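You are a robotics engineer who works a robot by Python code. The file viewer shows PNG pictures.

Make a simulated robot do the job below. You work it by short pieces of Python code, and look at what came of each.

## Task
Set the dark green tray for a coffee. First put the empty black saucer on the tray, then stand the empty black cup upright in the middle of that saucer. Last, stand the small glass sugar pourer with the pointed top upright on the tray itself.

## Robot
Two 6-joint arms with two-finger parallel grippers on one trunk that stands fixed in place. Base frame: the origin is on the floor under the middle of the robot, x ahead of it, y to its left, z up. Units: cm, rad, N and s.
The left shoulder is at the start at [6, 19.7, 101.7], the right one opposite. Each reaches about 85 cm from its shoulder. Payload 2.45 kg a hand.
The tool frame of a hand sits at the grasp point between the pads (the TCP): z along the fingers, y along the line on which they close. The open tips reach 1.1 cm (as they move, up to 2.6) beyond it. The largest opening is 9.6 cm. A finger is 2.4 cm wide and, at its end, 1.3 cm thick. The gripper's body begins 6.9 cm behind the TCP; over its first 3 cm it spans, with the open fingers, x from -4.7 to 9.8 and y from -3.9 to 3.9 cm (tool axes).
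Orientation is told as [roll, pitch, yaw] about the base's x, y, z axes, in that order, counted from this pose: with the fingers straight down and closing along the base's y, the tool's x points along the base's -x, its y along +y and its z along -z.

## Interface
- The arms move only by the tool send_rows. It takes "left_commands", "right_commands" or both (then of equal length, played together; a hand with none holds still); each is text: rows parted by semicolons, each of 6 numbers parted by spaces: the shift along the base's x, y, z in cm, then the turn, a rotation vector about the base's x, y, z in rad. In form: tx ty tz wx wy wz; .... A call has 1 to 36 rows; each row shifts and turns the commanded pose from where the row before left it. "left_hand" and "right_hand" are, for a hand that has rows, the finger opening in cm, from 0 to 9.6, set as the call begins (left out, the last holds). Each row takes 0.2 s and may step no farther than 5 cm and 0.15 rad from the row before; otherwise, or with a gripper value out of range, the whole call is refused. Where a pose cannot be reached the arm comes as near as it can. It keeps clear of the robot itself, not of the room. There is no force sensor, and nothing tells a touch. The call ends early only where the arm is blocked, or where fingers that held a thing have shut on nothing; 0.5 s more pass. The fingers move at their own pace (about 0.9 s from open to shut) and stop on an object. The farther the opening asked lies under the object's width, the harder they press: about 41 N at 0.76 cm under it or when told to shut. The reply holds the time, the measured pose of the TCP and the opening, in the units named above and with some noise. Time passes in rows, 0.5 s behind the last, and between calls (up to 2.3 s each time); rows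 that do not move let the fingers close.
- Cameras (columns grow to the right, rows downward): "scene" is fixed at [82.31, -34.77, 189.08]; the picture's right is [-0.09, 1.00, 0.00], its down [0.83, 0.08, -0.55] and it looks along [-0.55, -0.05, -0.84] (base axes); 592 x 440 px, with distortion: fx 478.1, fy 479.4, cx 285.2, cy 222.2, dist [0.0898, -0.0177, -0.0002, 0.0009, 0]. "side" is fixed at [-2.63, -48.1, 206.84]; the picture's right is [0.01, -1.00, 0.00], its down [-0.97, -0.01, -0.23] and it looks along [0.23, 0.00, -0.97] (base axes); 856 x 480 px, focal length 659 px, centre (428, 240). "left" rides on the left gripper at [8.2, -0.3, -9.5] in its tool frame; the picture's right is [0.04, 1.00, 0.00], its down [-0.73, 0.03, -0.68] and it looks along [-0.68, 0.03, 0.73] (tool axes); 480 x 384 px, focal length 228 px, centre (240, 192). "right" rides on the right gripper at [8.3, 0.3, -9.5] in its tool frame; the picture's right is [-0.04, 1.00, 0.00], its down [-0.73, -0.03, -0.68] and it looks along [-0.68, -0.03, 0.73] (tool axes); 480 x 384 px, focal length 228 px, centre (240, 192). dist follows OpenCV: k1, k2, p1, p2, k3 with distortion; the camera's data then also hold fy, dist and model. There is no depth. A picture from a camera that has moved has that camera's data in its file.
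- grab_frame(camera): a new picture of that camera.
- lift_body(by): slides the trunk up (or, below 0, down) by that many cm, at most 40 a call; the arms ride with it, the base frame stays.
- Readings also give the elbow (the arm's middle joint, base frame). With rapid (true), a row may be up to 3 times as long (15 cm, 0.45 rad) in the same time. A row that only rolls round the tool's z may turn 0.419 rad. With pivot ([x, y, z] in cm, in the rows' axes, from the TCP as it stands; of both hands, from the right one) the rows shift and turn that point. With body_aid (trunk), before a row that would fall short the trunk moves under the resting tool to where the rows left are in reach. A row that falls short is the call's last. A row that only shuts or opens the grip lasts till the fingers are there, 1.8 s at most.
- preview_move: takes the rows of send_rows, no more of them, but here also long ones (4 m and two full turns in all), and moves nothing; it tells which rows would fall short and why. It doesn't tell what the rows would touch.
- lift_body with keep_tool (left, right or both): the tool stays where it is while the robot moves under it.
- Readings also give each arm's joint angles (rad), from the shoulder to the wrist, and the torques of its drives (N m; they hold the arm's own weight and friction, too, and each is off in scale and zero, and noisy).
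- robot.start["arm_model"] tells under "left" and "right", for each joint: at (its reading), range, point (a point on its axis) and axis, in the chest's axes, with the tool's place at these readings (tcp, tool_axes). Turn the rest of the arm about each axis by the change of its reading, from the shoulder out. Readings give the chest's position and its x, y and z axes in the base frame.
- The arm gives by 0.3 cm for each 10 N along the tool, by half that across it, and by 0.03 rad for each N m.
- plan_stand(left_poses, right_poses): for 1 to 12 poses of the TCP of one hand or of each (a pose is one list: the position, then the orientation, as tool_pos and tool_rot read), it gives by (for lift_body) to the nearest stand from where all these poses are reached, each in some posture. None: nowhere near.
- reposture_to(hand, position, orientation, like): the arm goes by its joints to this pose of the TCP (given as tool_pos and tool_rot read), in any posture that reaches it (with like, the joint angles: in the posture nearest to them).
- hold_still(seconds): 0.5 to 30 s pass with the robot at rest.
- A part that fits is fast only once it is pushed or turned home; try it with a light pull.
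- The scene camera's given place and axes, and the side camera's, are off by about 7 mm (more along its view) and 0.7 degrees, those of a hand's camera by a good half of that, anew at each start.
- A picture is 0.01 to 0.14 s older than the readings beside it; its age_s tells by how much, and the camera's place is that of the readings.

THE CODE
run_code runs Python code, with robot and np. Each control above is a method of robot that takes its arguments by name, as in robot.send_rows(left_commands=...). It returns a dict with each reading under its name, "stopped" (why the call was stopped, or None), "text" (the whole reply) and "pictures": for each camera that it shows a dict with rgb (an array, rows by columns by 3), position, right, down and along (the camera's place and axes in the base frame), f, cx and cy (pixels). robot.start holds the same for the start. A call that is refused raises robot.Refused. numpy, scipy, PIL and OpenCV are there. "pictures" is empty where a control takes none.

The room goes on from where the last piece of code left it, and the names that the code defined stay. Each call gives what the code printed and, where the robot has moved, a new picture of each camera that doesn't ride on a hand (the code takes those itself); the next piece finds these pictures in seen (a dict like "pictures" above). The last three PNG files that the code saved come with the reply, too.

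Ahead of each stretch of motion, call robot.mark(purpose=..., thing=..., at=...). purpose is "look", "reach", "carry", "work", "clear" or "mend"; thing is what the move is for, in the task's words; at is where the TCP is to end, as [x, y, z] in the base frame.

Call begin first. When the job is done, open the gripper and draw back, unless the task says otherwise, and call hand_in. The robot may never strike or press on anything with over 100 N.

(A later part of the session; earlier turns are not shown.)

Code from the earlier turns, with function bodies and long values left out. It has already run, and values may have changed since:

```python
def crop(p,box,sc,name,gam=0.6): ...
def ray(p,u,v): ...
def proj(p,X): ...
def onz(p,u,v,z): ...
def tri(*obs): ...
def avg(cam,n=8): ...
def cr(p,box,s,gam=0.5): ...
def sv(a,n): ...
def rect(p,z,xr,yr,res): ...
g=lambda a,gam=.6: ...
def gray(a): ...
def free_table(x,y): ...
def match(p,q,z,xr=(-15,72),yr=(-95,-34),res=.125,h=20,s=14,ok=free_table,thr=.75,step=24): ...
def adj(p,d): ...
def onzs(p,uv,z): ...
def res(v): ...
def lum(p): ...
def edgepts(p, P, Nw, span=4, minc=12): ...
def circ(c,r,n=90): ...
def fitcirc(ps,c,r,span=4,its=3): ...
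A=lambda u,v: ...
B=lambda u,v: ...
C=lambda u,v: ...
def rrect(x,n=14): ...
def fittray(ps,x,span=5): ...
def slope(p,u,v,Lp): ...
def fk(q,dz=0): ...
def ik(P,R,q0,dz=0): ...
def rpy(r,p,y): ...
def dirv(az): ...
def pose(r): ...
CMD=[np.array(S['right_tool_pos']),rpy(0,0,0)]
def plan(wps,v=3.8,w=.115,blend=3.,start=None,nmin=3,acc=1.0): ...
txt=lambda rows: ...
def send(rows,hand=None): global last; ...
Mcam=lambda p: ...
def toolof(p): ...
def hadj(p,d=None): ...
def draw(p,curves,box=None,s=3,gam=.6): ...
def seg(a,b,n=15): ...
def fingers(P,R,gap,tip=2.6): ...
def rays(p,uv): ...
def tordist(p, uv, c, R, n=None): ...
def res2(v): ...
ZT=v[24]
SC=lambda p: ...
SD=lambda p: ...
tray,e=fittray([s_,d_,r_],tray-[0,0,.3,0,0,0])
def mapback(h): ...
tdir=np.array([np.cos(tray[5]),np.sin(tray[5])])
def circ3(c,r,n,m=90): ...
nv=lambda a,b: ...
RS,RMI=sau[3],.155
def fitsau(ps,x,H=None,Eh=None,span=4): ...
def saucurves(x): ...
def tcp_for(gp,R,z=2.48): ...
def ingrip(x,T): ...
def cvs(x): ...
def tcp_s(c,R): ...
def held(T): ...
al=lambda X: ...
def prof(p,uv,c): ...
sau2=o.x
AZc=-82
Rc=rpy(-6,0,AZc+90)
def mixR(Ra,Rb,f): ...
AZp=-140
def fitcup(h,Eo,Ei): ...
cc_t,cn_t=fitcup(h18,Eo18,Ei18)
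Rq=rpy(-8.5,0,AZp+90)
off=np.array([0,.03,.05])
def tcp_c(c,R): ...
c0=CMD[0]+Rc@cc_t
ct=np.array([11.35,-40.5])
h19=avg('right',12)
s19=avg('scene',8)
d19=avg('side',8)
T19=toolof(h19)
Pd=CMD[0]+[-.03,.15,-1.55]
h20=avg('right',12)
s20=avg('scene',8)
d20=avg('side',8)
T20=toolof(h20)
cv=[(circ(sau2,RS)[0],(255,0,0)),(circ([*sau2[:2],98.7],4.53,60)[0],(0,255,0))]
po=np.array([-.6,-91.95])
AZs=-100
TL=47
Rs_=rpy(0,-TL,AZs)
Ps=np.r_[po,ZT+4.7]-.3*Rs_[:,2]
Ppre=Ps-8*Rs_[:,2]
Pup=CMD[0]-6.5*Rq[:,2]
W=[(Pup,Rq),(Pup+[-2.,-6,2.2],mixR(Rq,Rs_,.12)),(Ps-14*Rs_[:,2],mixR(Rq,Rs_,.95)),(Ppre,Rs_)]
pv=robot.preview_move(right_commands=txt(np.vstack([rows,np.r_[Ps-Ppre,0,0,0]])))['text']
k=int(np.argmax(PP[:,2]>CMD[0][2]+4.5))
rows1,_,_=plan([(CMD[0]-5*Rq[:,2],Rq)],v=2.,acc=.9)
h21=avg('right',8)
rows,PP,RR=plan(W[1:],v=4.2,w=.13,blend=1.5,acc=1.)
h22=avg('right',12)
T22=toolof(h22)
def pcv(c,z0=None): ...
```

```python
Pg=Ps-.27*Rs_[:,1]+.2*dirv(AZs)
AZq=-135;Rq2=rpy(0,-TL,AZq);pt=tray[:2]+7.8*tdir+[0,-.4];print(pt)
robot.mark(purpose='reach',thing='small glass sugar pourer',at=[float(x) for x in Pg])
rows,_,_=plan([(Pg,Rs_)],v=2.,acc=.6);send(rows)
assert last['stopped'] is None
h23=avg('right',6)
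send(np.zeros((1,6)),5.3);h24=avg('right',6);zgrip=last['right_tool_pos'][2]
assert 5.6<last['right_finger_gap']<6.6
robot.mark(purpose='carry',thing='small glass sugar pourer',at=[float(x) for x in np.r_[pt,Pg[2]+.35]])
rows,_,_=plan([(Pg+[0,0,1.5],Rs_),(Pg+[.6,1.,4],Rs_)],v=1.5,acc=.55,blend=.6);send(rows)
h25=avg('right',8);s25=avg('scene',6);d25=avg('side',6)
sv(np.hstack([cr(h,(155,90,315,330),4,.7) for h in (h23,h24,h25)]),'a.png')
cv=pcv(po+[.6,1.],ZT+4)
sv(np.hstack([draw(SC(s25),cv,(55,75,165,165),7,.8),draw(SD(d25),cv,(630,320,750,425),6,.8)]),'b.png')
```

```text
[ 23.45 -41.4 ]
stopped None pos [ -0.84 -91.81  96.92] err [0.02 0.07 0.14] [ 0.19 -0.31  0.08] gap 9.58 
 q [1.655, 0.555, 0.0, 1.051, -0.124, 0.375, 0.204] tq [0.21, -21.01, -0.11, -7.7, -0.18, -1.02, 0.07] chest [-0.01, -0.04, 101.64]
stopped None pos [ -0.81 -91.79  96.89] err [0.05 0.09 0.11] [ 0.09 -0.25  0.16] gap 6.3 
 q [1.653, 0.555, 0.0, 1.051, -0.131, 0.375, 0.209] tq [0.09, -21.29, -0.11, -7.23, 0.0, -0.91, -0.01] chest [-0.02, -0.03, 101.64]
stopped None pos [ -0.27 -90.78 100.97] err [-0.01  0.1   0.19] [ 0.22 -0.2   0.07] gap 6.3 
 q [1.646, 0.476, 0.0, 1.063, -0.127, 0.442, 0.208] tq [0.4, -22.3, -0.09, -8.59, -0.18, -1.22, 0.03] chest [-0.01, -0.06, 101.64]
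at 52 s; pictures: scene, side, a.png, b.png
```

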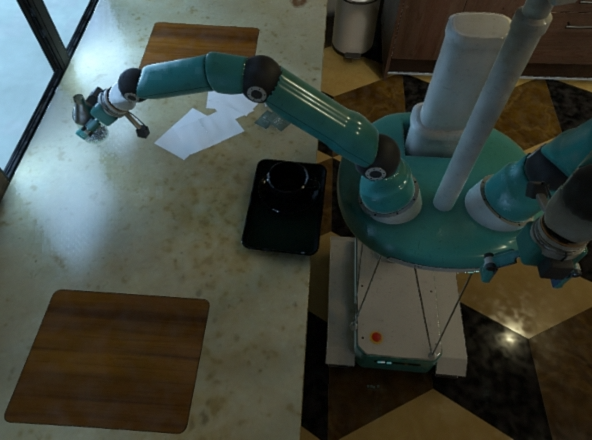

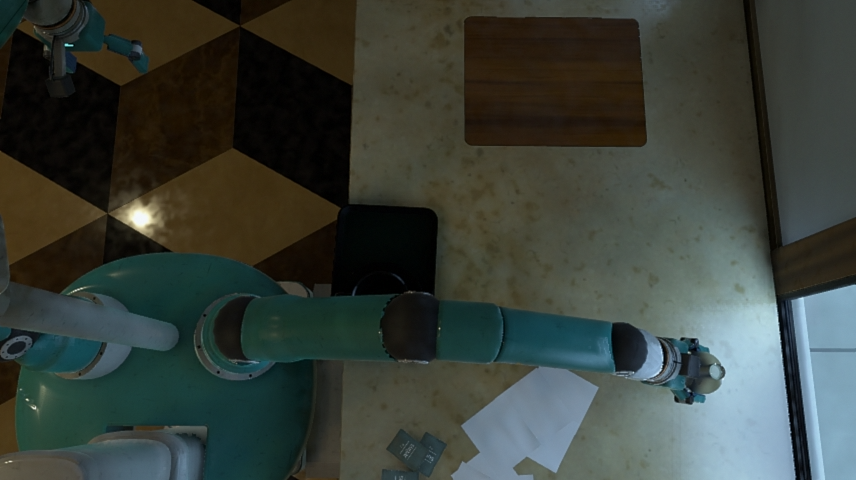

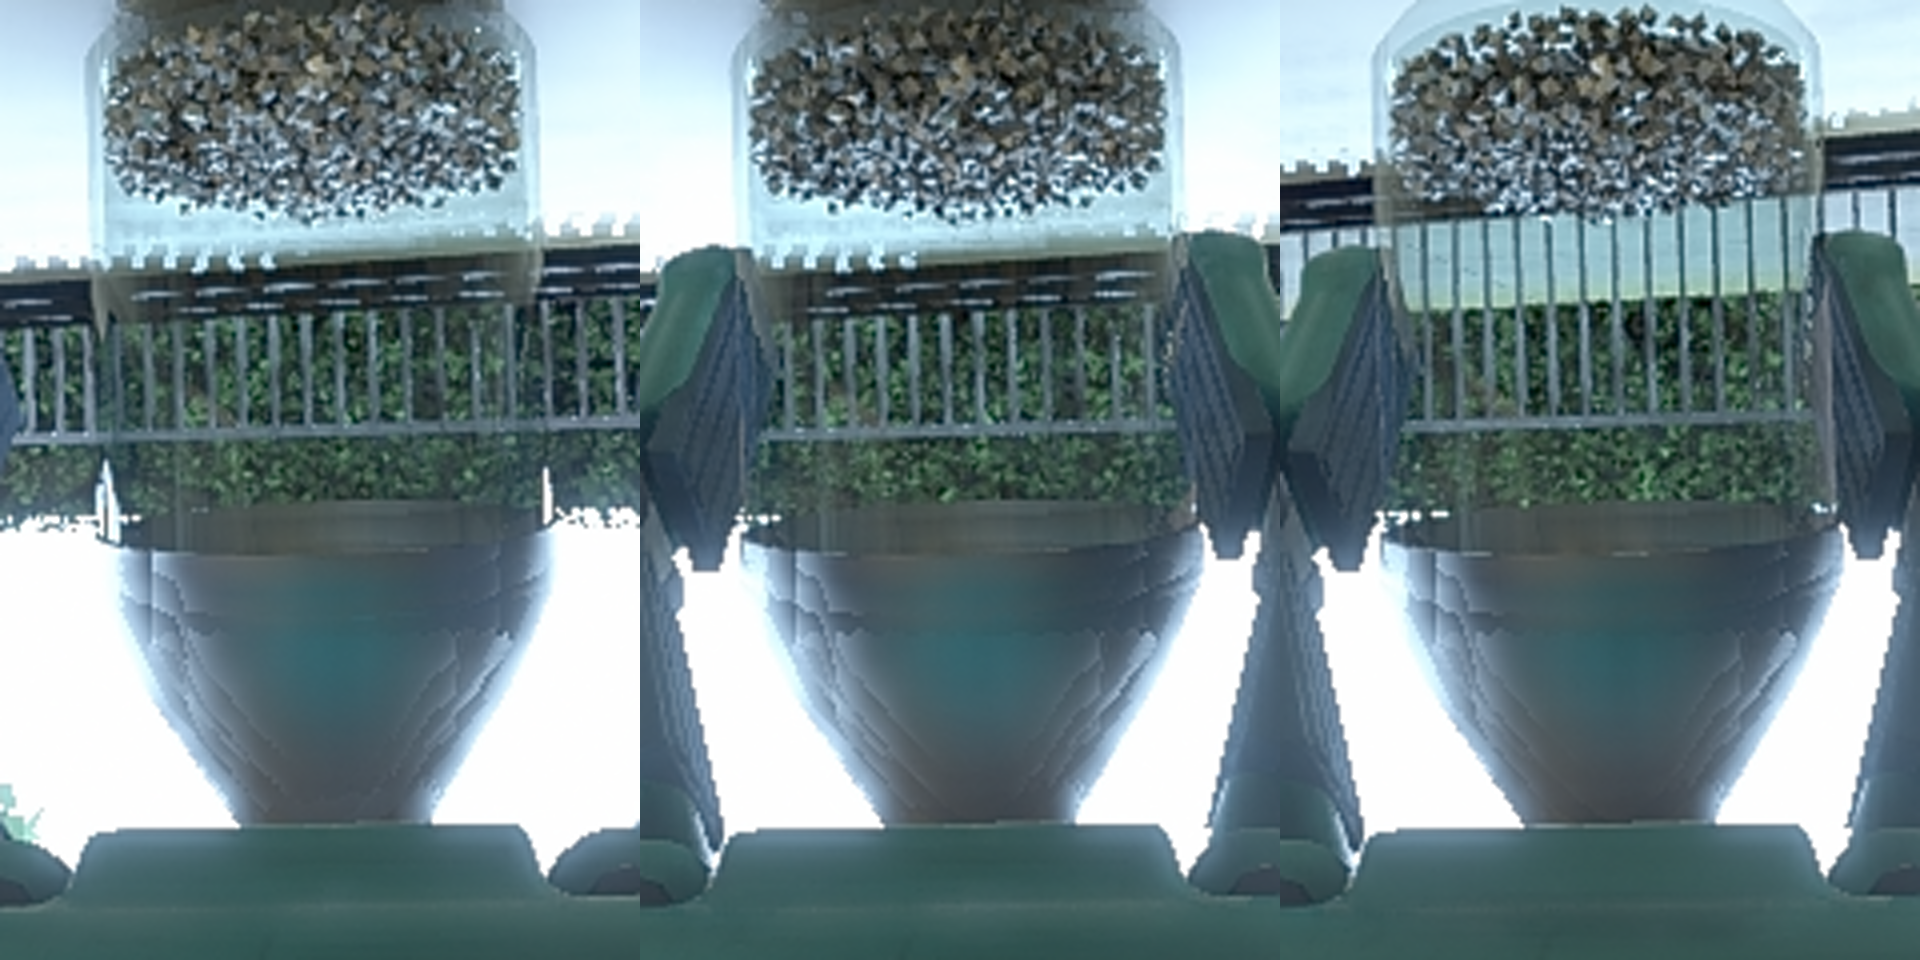

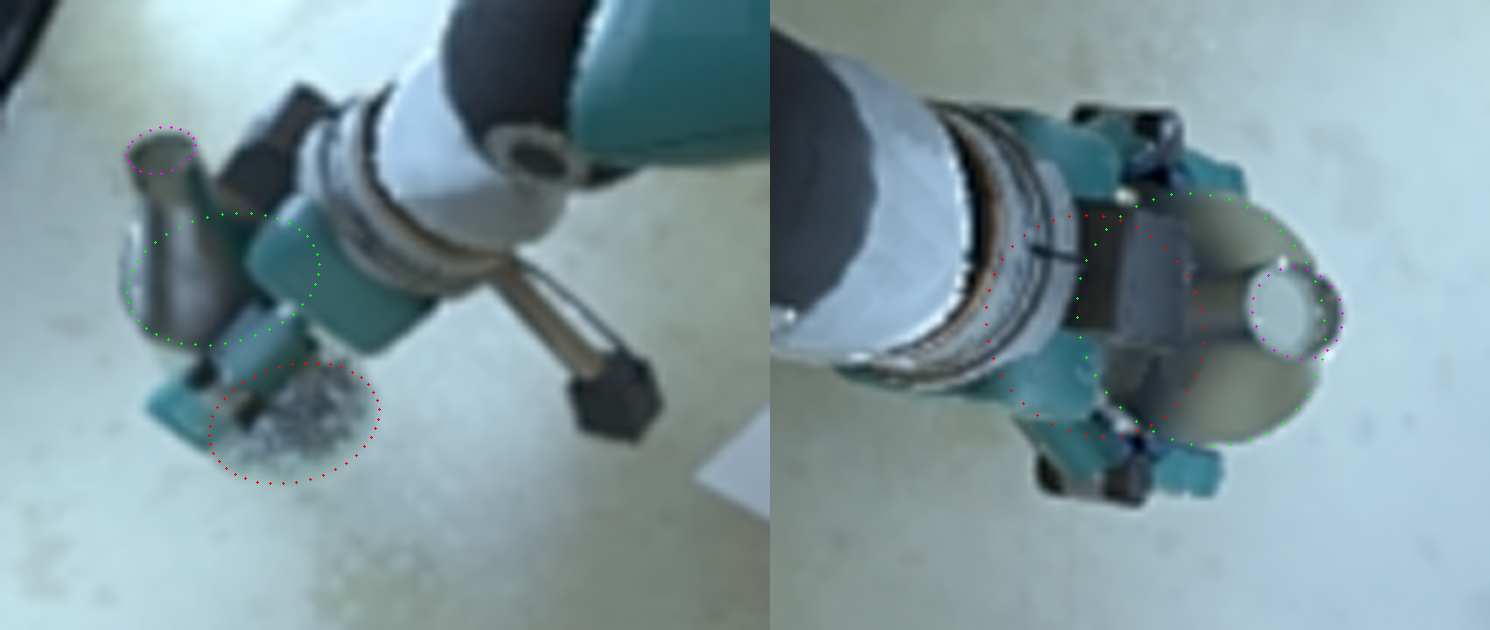

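```python
Pe=np.r_[pt,Pg[2]+.33]-.1*dirv(AZq)
Rz=lambda az:rpy(0,-TL,az)
W=[(np.array([4.5,-84,103.]),Rz(-106)),(np.array([19.5,-58,104.3]),Rz(-128)),(Pe+[-.2,-2,7],Rq2),(Pe+[0,0,3.5],Rq2),(Pe,Rq2)]
rows,PP,RR=plan(W,v=3.1,w=.1,blend=1.2,acc=.5)
q=last['right_joint angles'];Q=[]
for P,R in zip(PP,RR):
    q,e=ik(P,R,q);Q.append(q)
print(np.abs(np.diff(Q,axis=0)).max(0),np.max(Q,0),PP[-7:])
pv=robot.preview_move(right_commands=txt(rows))['text'];print(len(rows),pv)
assert 'every row is in reach' in pv and np.abs(np.diff(Q,axis=0)).max()<.4
robot.mark(purpose='carry',thing='small glass sugar pourer',at=[float(x) for x in Pe])
send(rows)
h26=avg('right',8);s26=avg('scene',8);d26=avg('side',8)
sv(np.hstack([cr(h,(110,20,360,330),3,.6) for h in (h24,h26)]),'a.png')
cv=pcv(pt,ZT+.35)+[(rrect(tray)[0],(0,255,0))]
sv(np.hstack([draw(SC(s26),cv,(220,140,360,310),6,.45),draw(SD(d26),cv,(310,195,450,365),6,.45)]),'b.png')
```

```text
[0.1  0.07 0.   0.11 0.18 0.11 0.23] [ 1.64  0.48  0.    2.29 -0.15  1.6   2.78] [[ 23.33 -43.03 103.28]
 [ 23.46 -41.94 101.58]
 [ 23.51 -41.45 100.01]
 [ 23.52 -41.34  98.73]
 [ 23.52 -41.33  97.82]
 [ 23.52 -41.33  97.28]
 [ 23.52 -41.33  97.11]]
27 every row is in reach
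stopped None pos [ 23.66 -41.19  97.32] err [0.14 0.14 0.21] [-0.05 -0.23  0.05] gap 6.3 
 q [0.194, 0.138, 0.0, 2.285, -0.946, 1.463, 2.775] tq [-2.42, -8.75, -0.12, -4.18, -0.3, 0.75, -0.03] chest [-0.0, -0.02, 101.64]
at 58 s; pictures: scene, side, a.png, b.png
```

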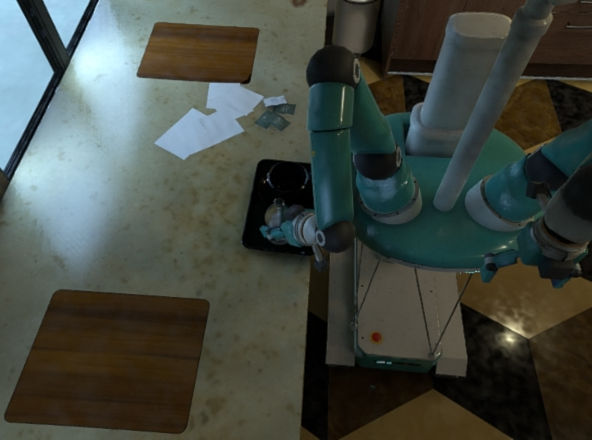

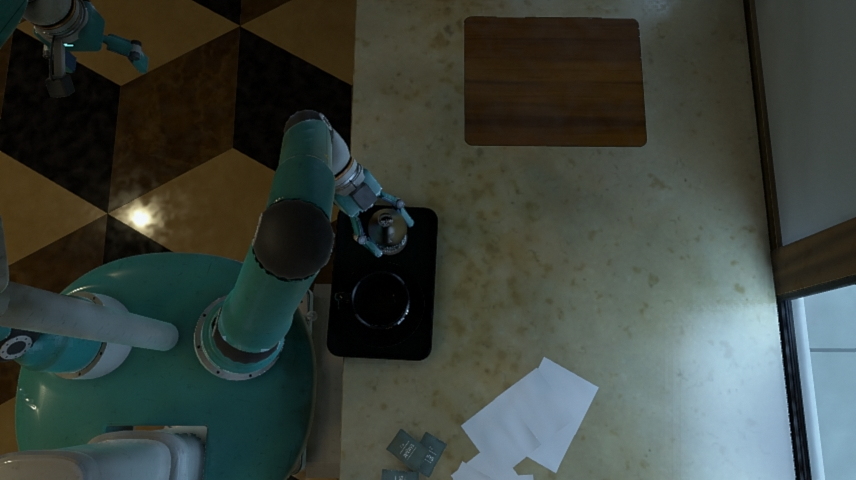

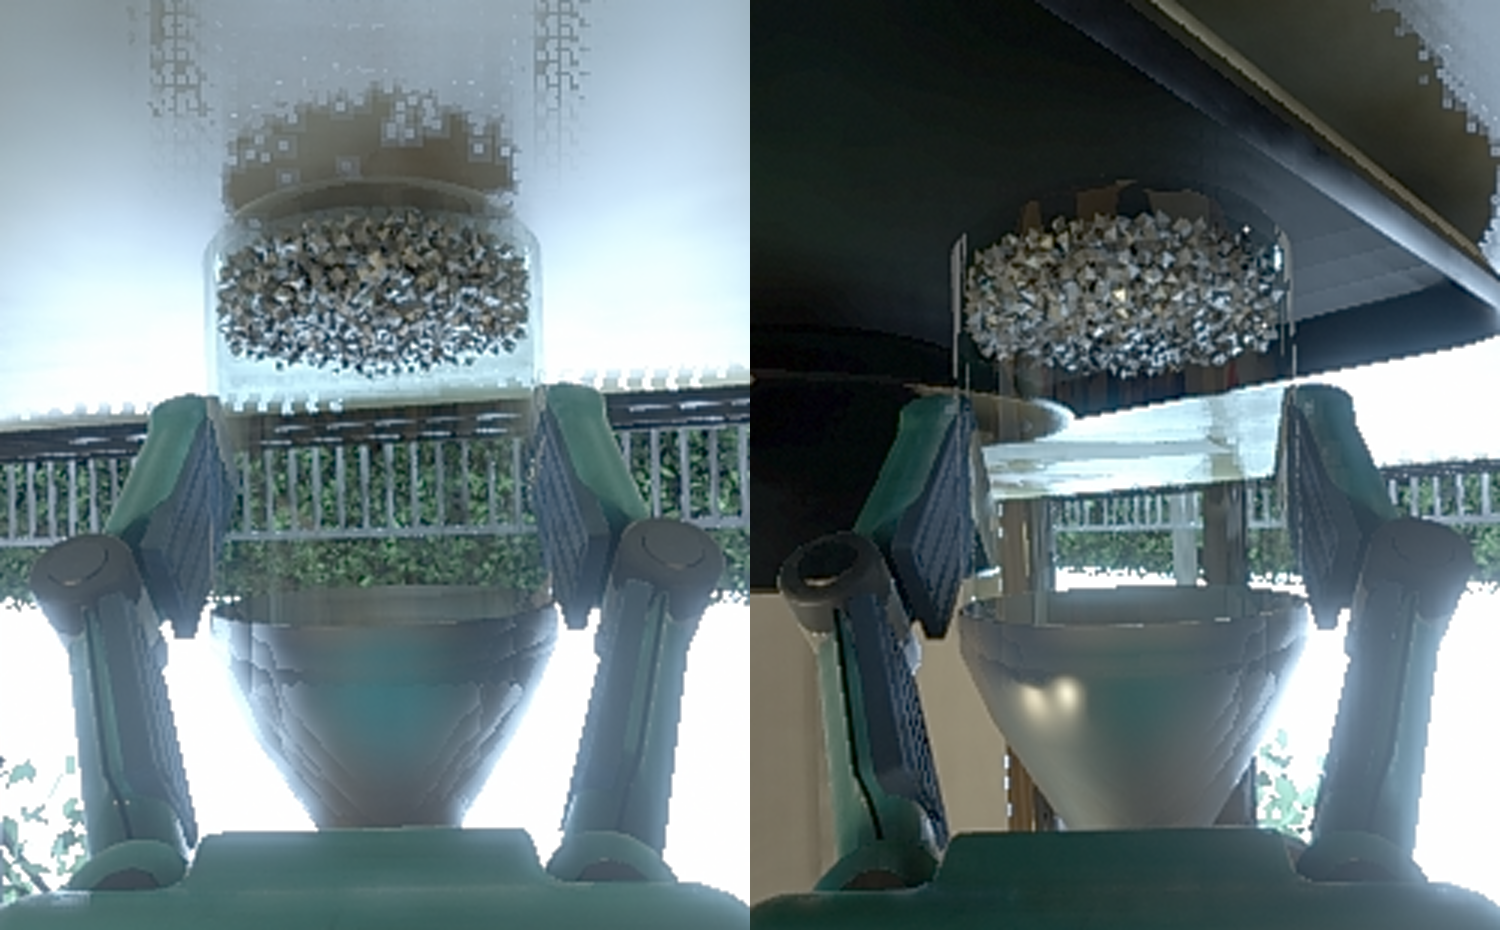

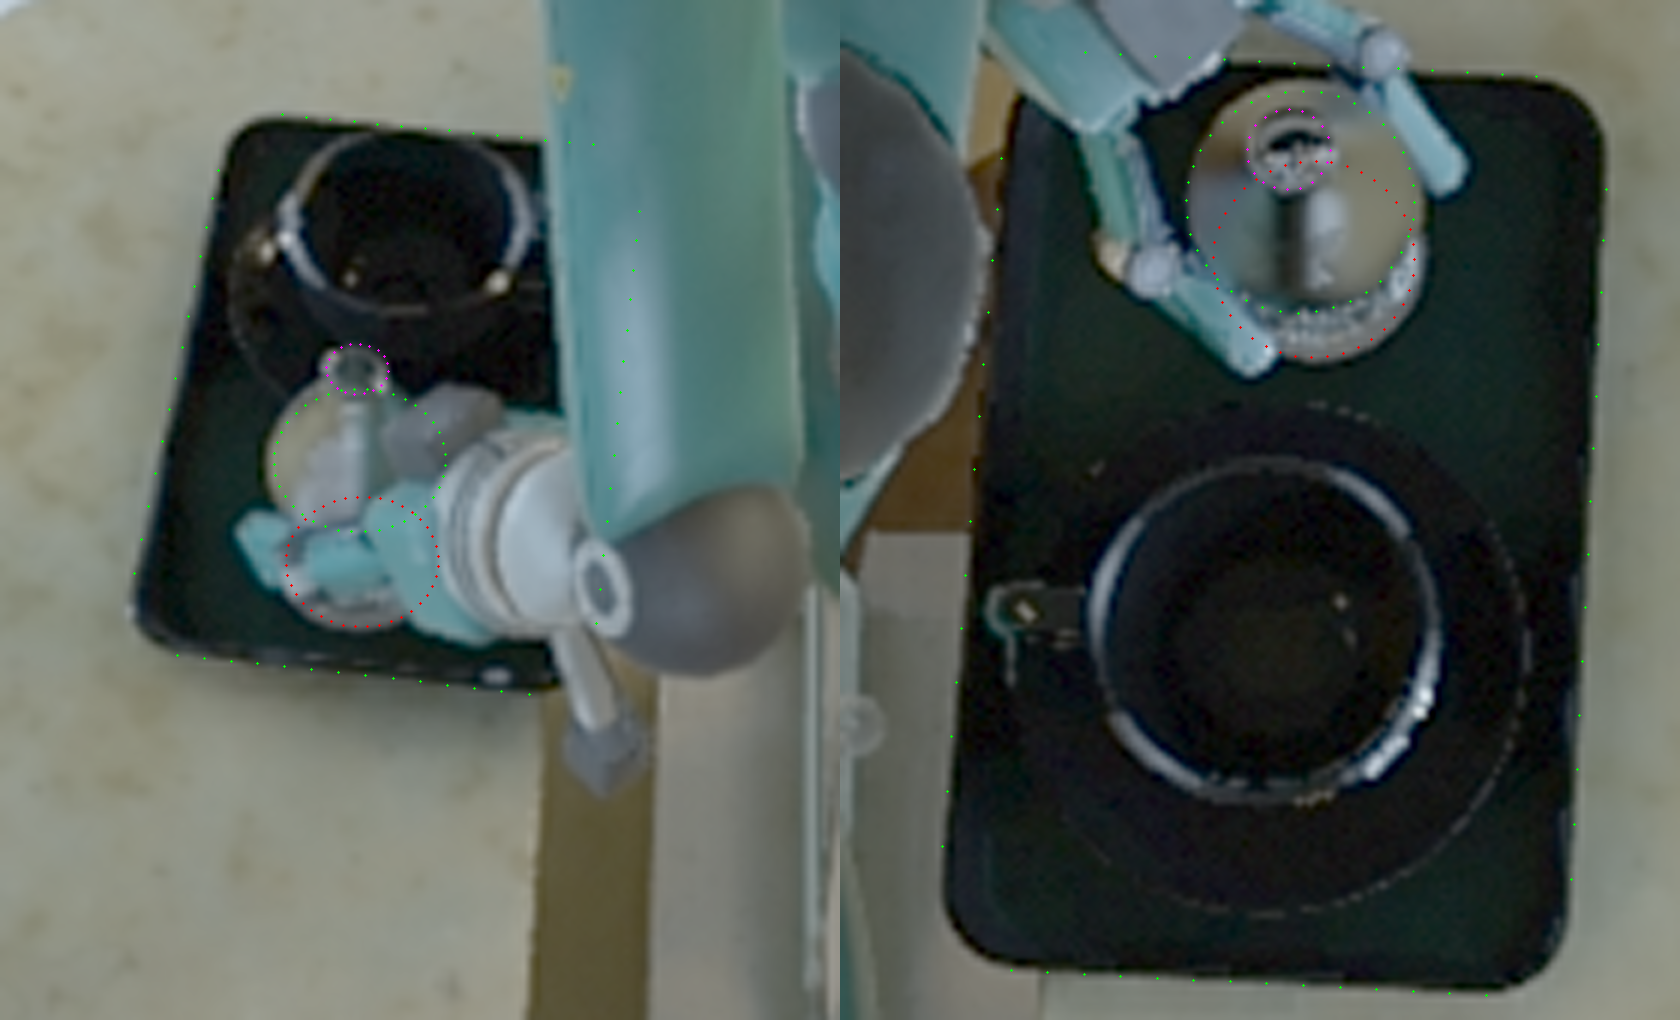

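```python
Pb=CMD[0]-7*Rq2[:,2];Pf=CMD[0]-13*Rq2[:,2]+[3,0,3]
rows,PP,RR=plan([(Pb,Rq2),(Pf,Rq2)],v=3.,acc=.7,blend=1.5)
pv=robot.preview_move(right_commands=txt(rows))['text'];print(pv);assert 'every row is in reach' in pv
robot.mark(purpose='clear',thing='small glass sugar pourer',at=[float(x) for x in Pf])
send(np.vstack([np.zeros((3,6)),rows]),9.0)
h27=avg('right',8);s27=avg('scene',12);d27=avg('side',12)
cv=pcv(pt,ZT+.35)+[(rrect(tray)[0],(0,255,0)),(circ(sau2,RS)[0],(255,0,0)),(circ([*sau2[:2],98.7],4.53,60)[0],(0,255,0))]
sv(draw(hadj(h27),cv,(60,0,400,260),4,.5)[::-1,::-1],'a.png')
sv(np.hstack([draw(SC(s27),cv,(220,140,360,310),6,.45),draw(SD(d27),cv,(310,195,450,365),6,.45)]),'b.png')
```

```text
every row is in reach
stopped None pos [ 33.41 -34.47 109.14] err [0.16 0.13 0.16] [ 0.01 -0.18 -0.04] gap 9.03 
 q [-0.122, 0.25, 0.0, 1.77, -0.766, 1.916, 2.639] tq [-3.81, -9.12, -0.21, -5.52, -0.5, 1.02, 0.03] chest [0.02, -0.03, 101.64]
at 62 s; pictures: scene, side, a.png, b.png
```

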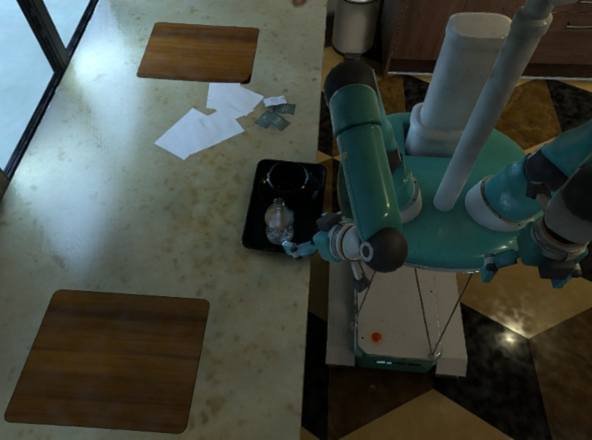

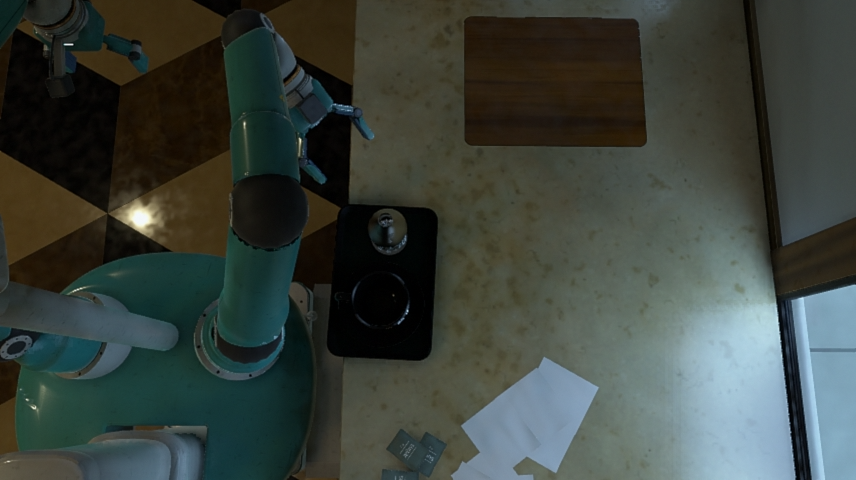

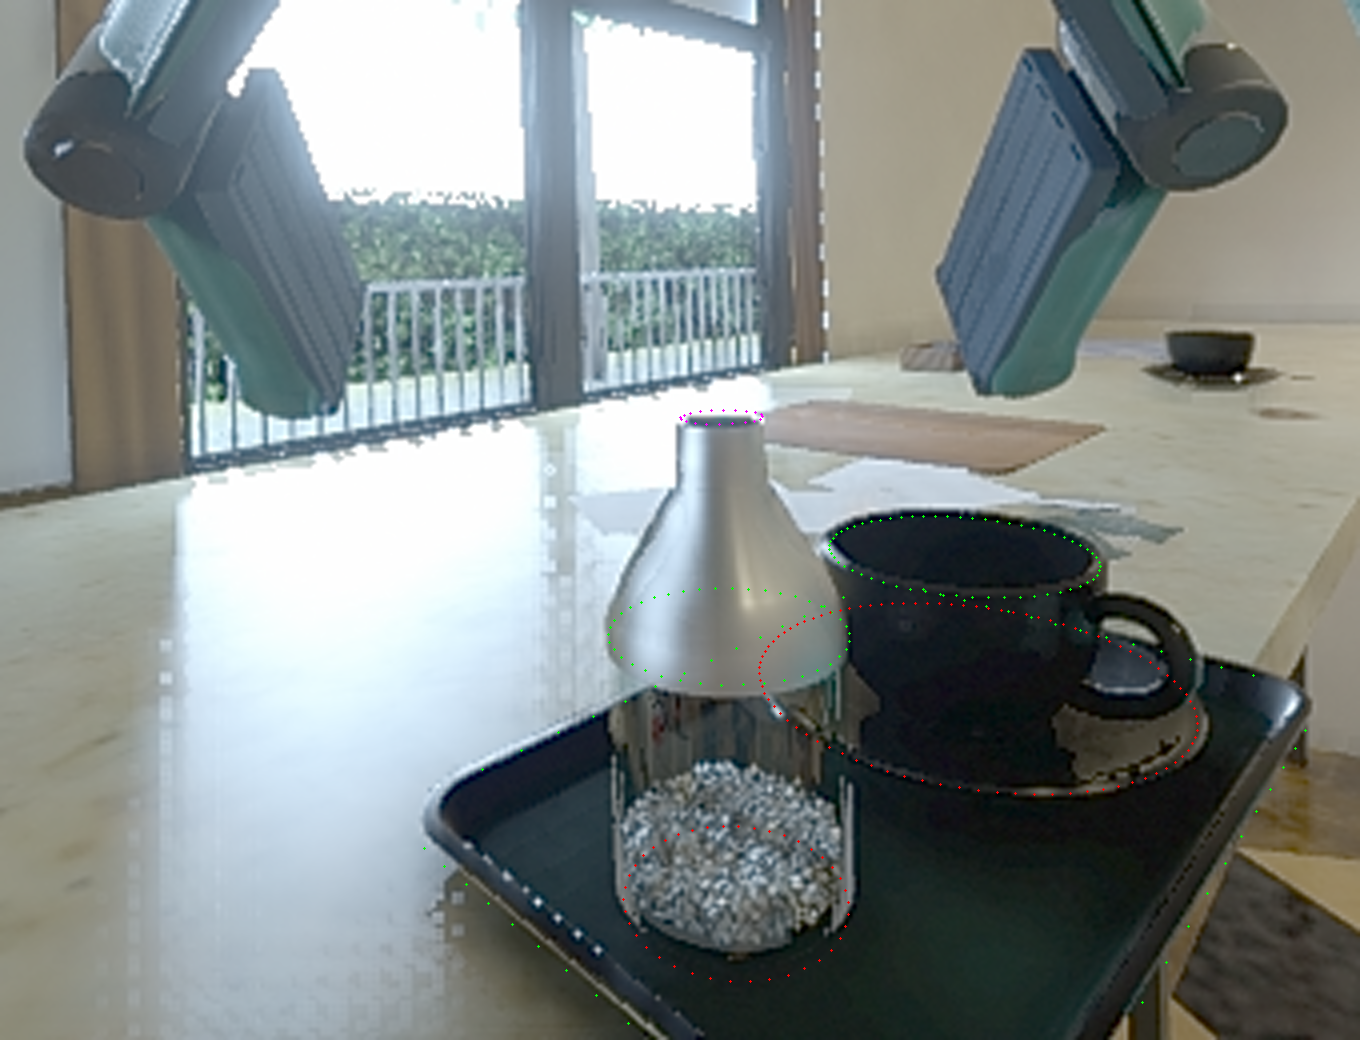

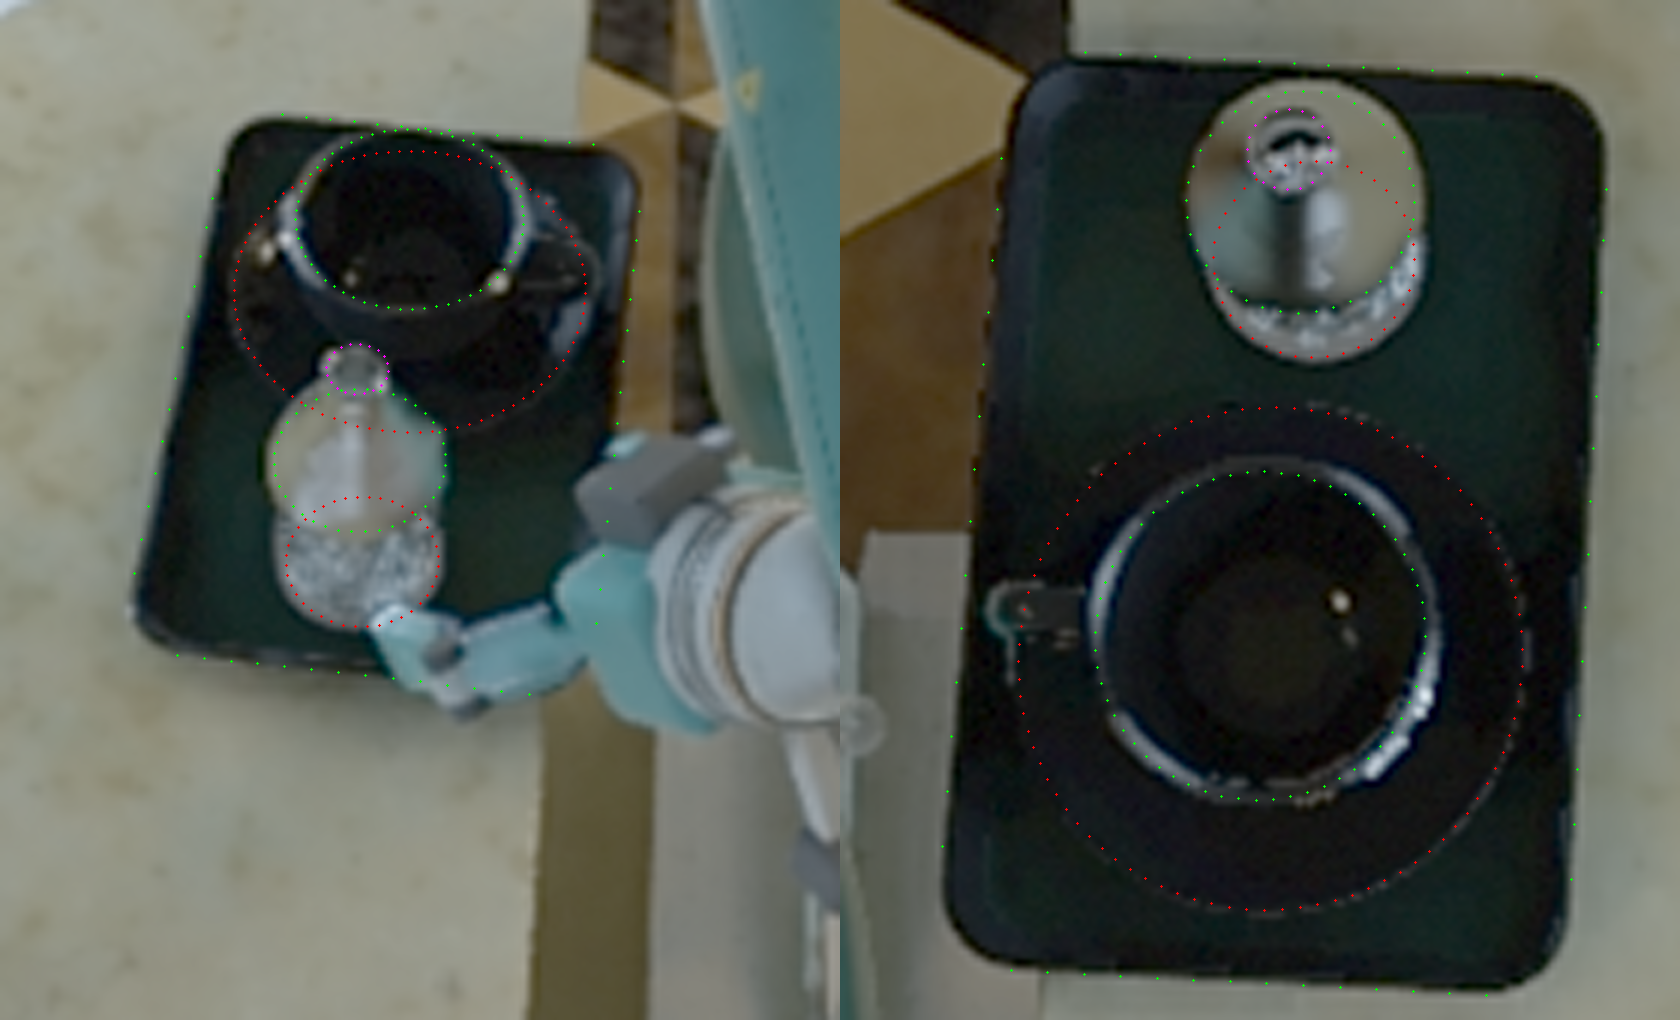

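Request:
hand_in()

```text
Handed in.
```

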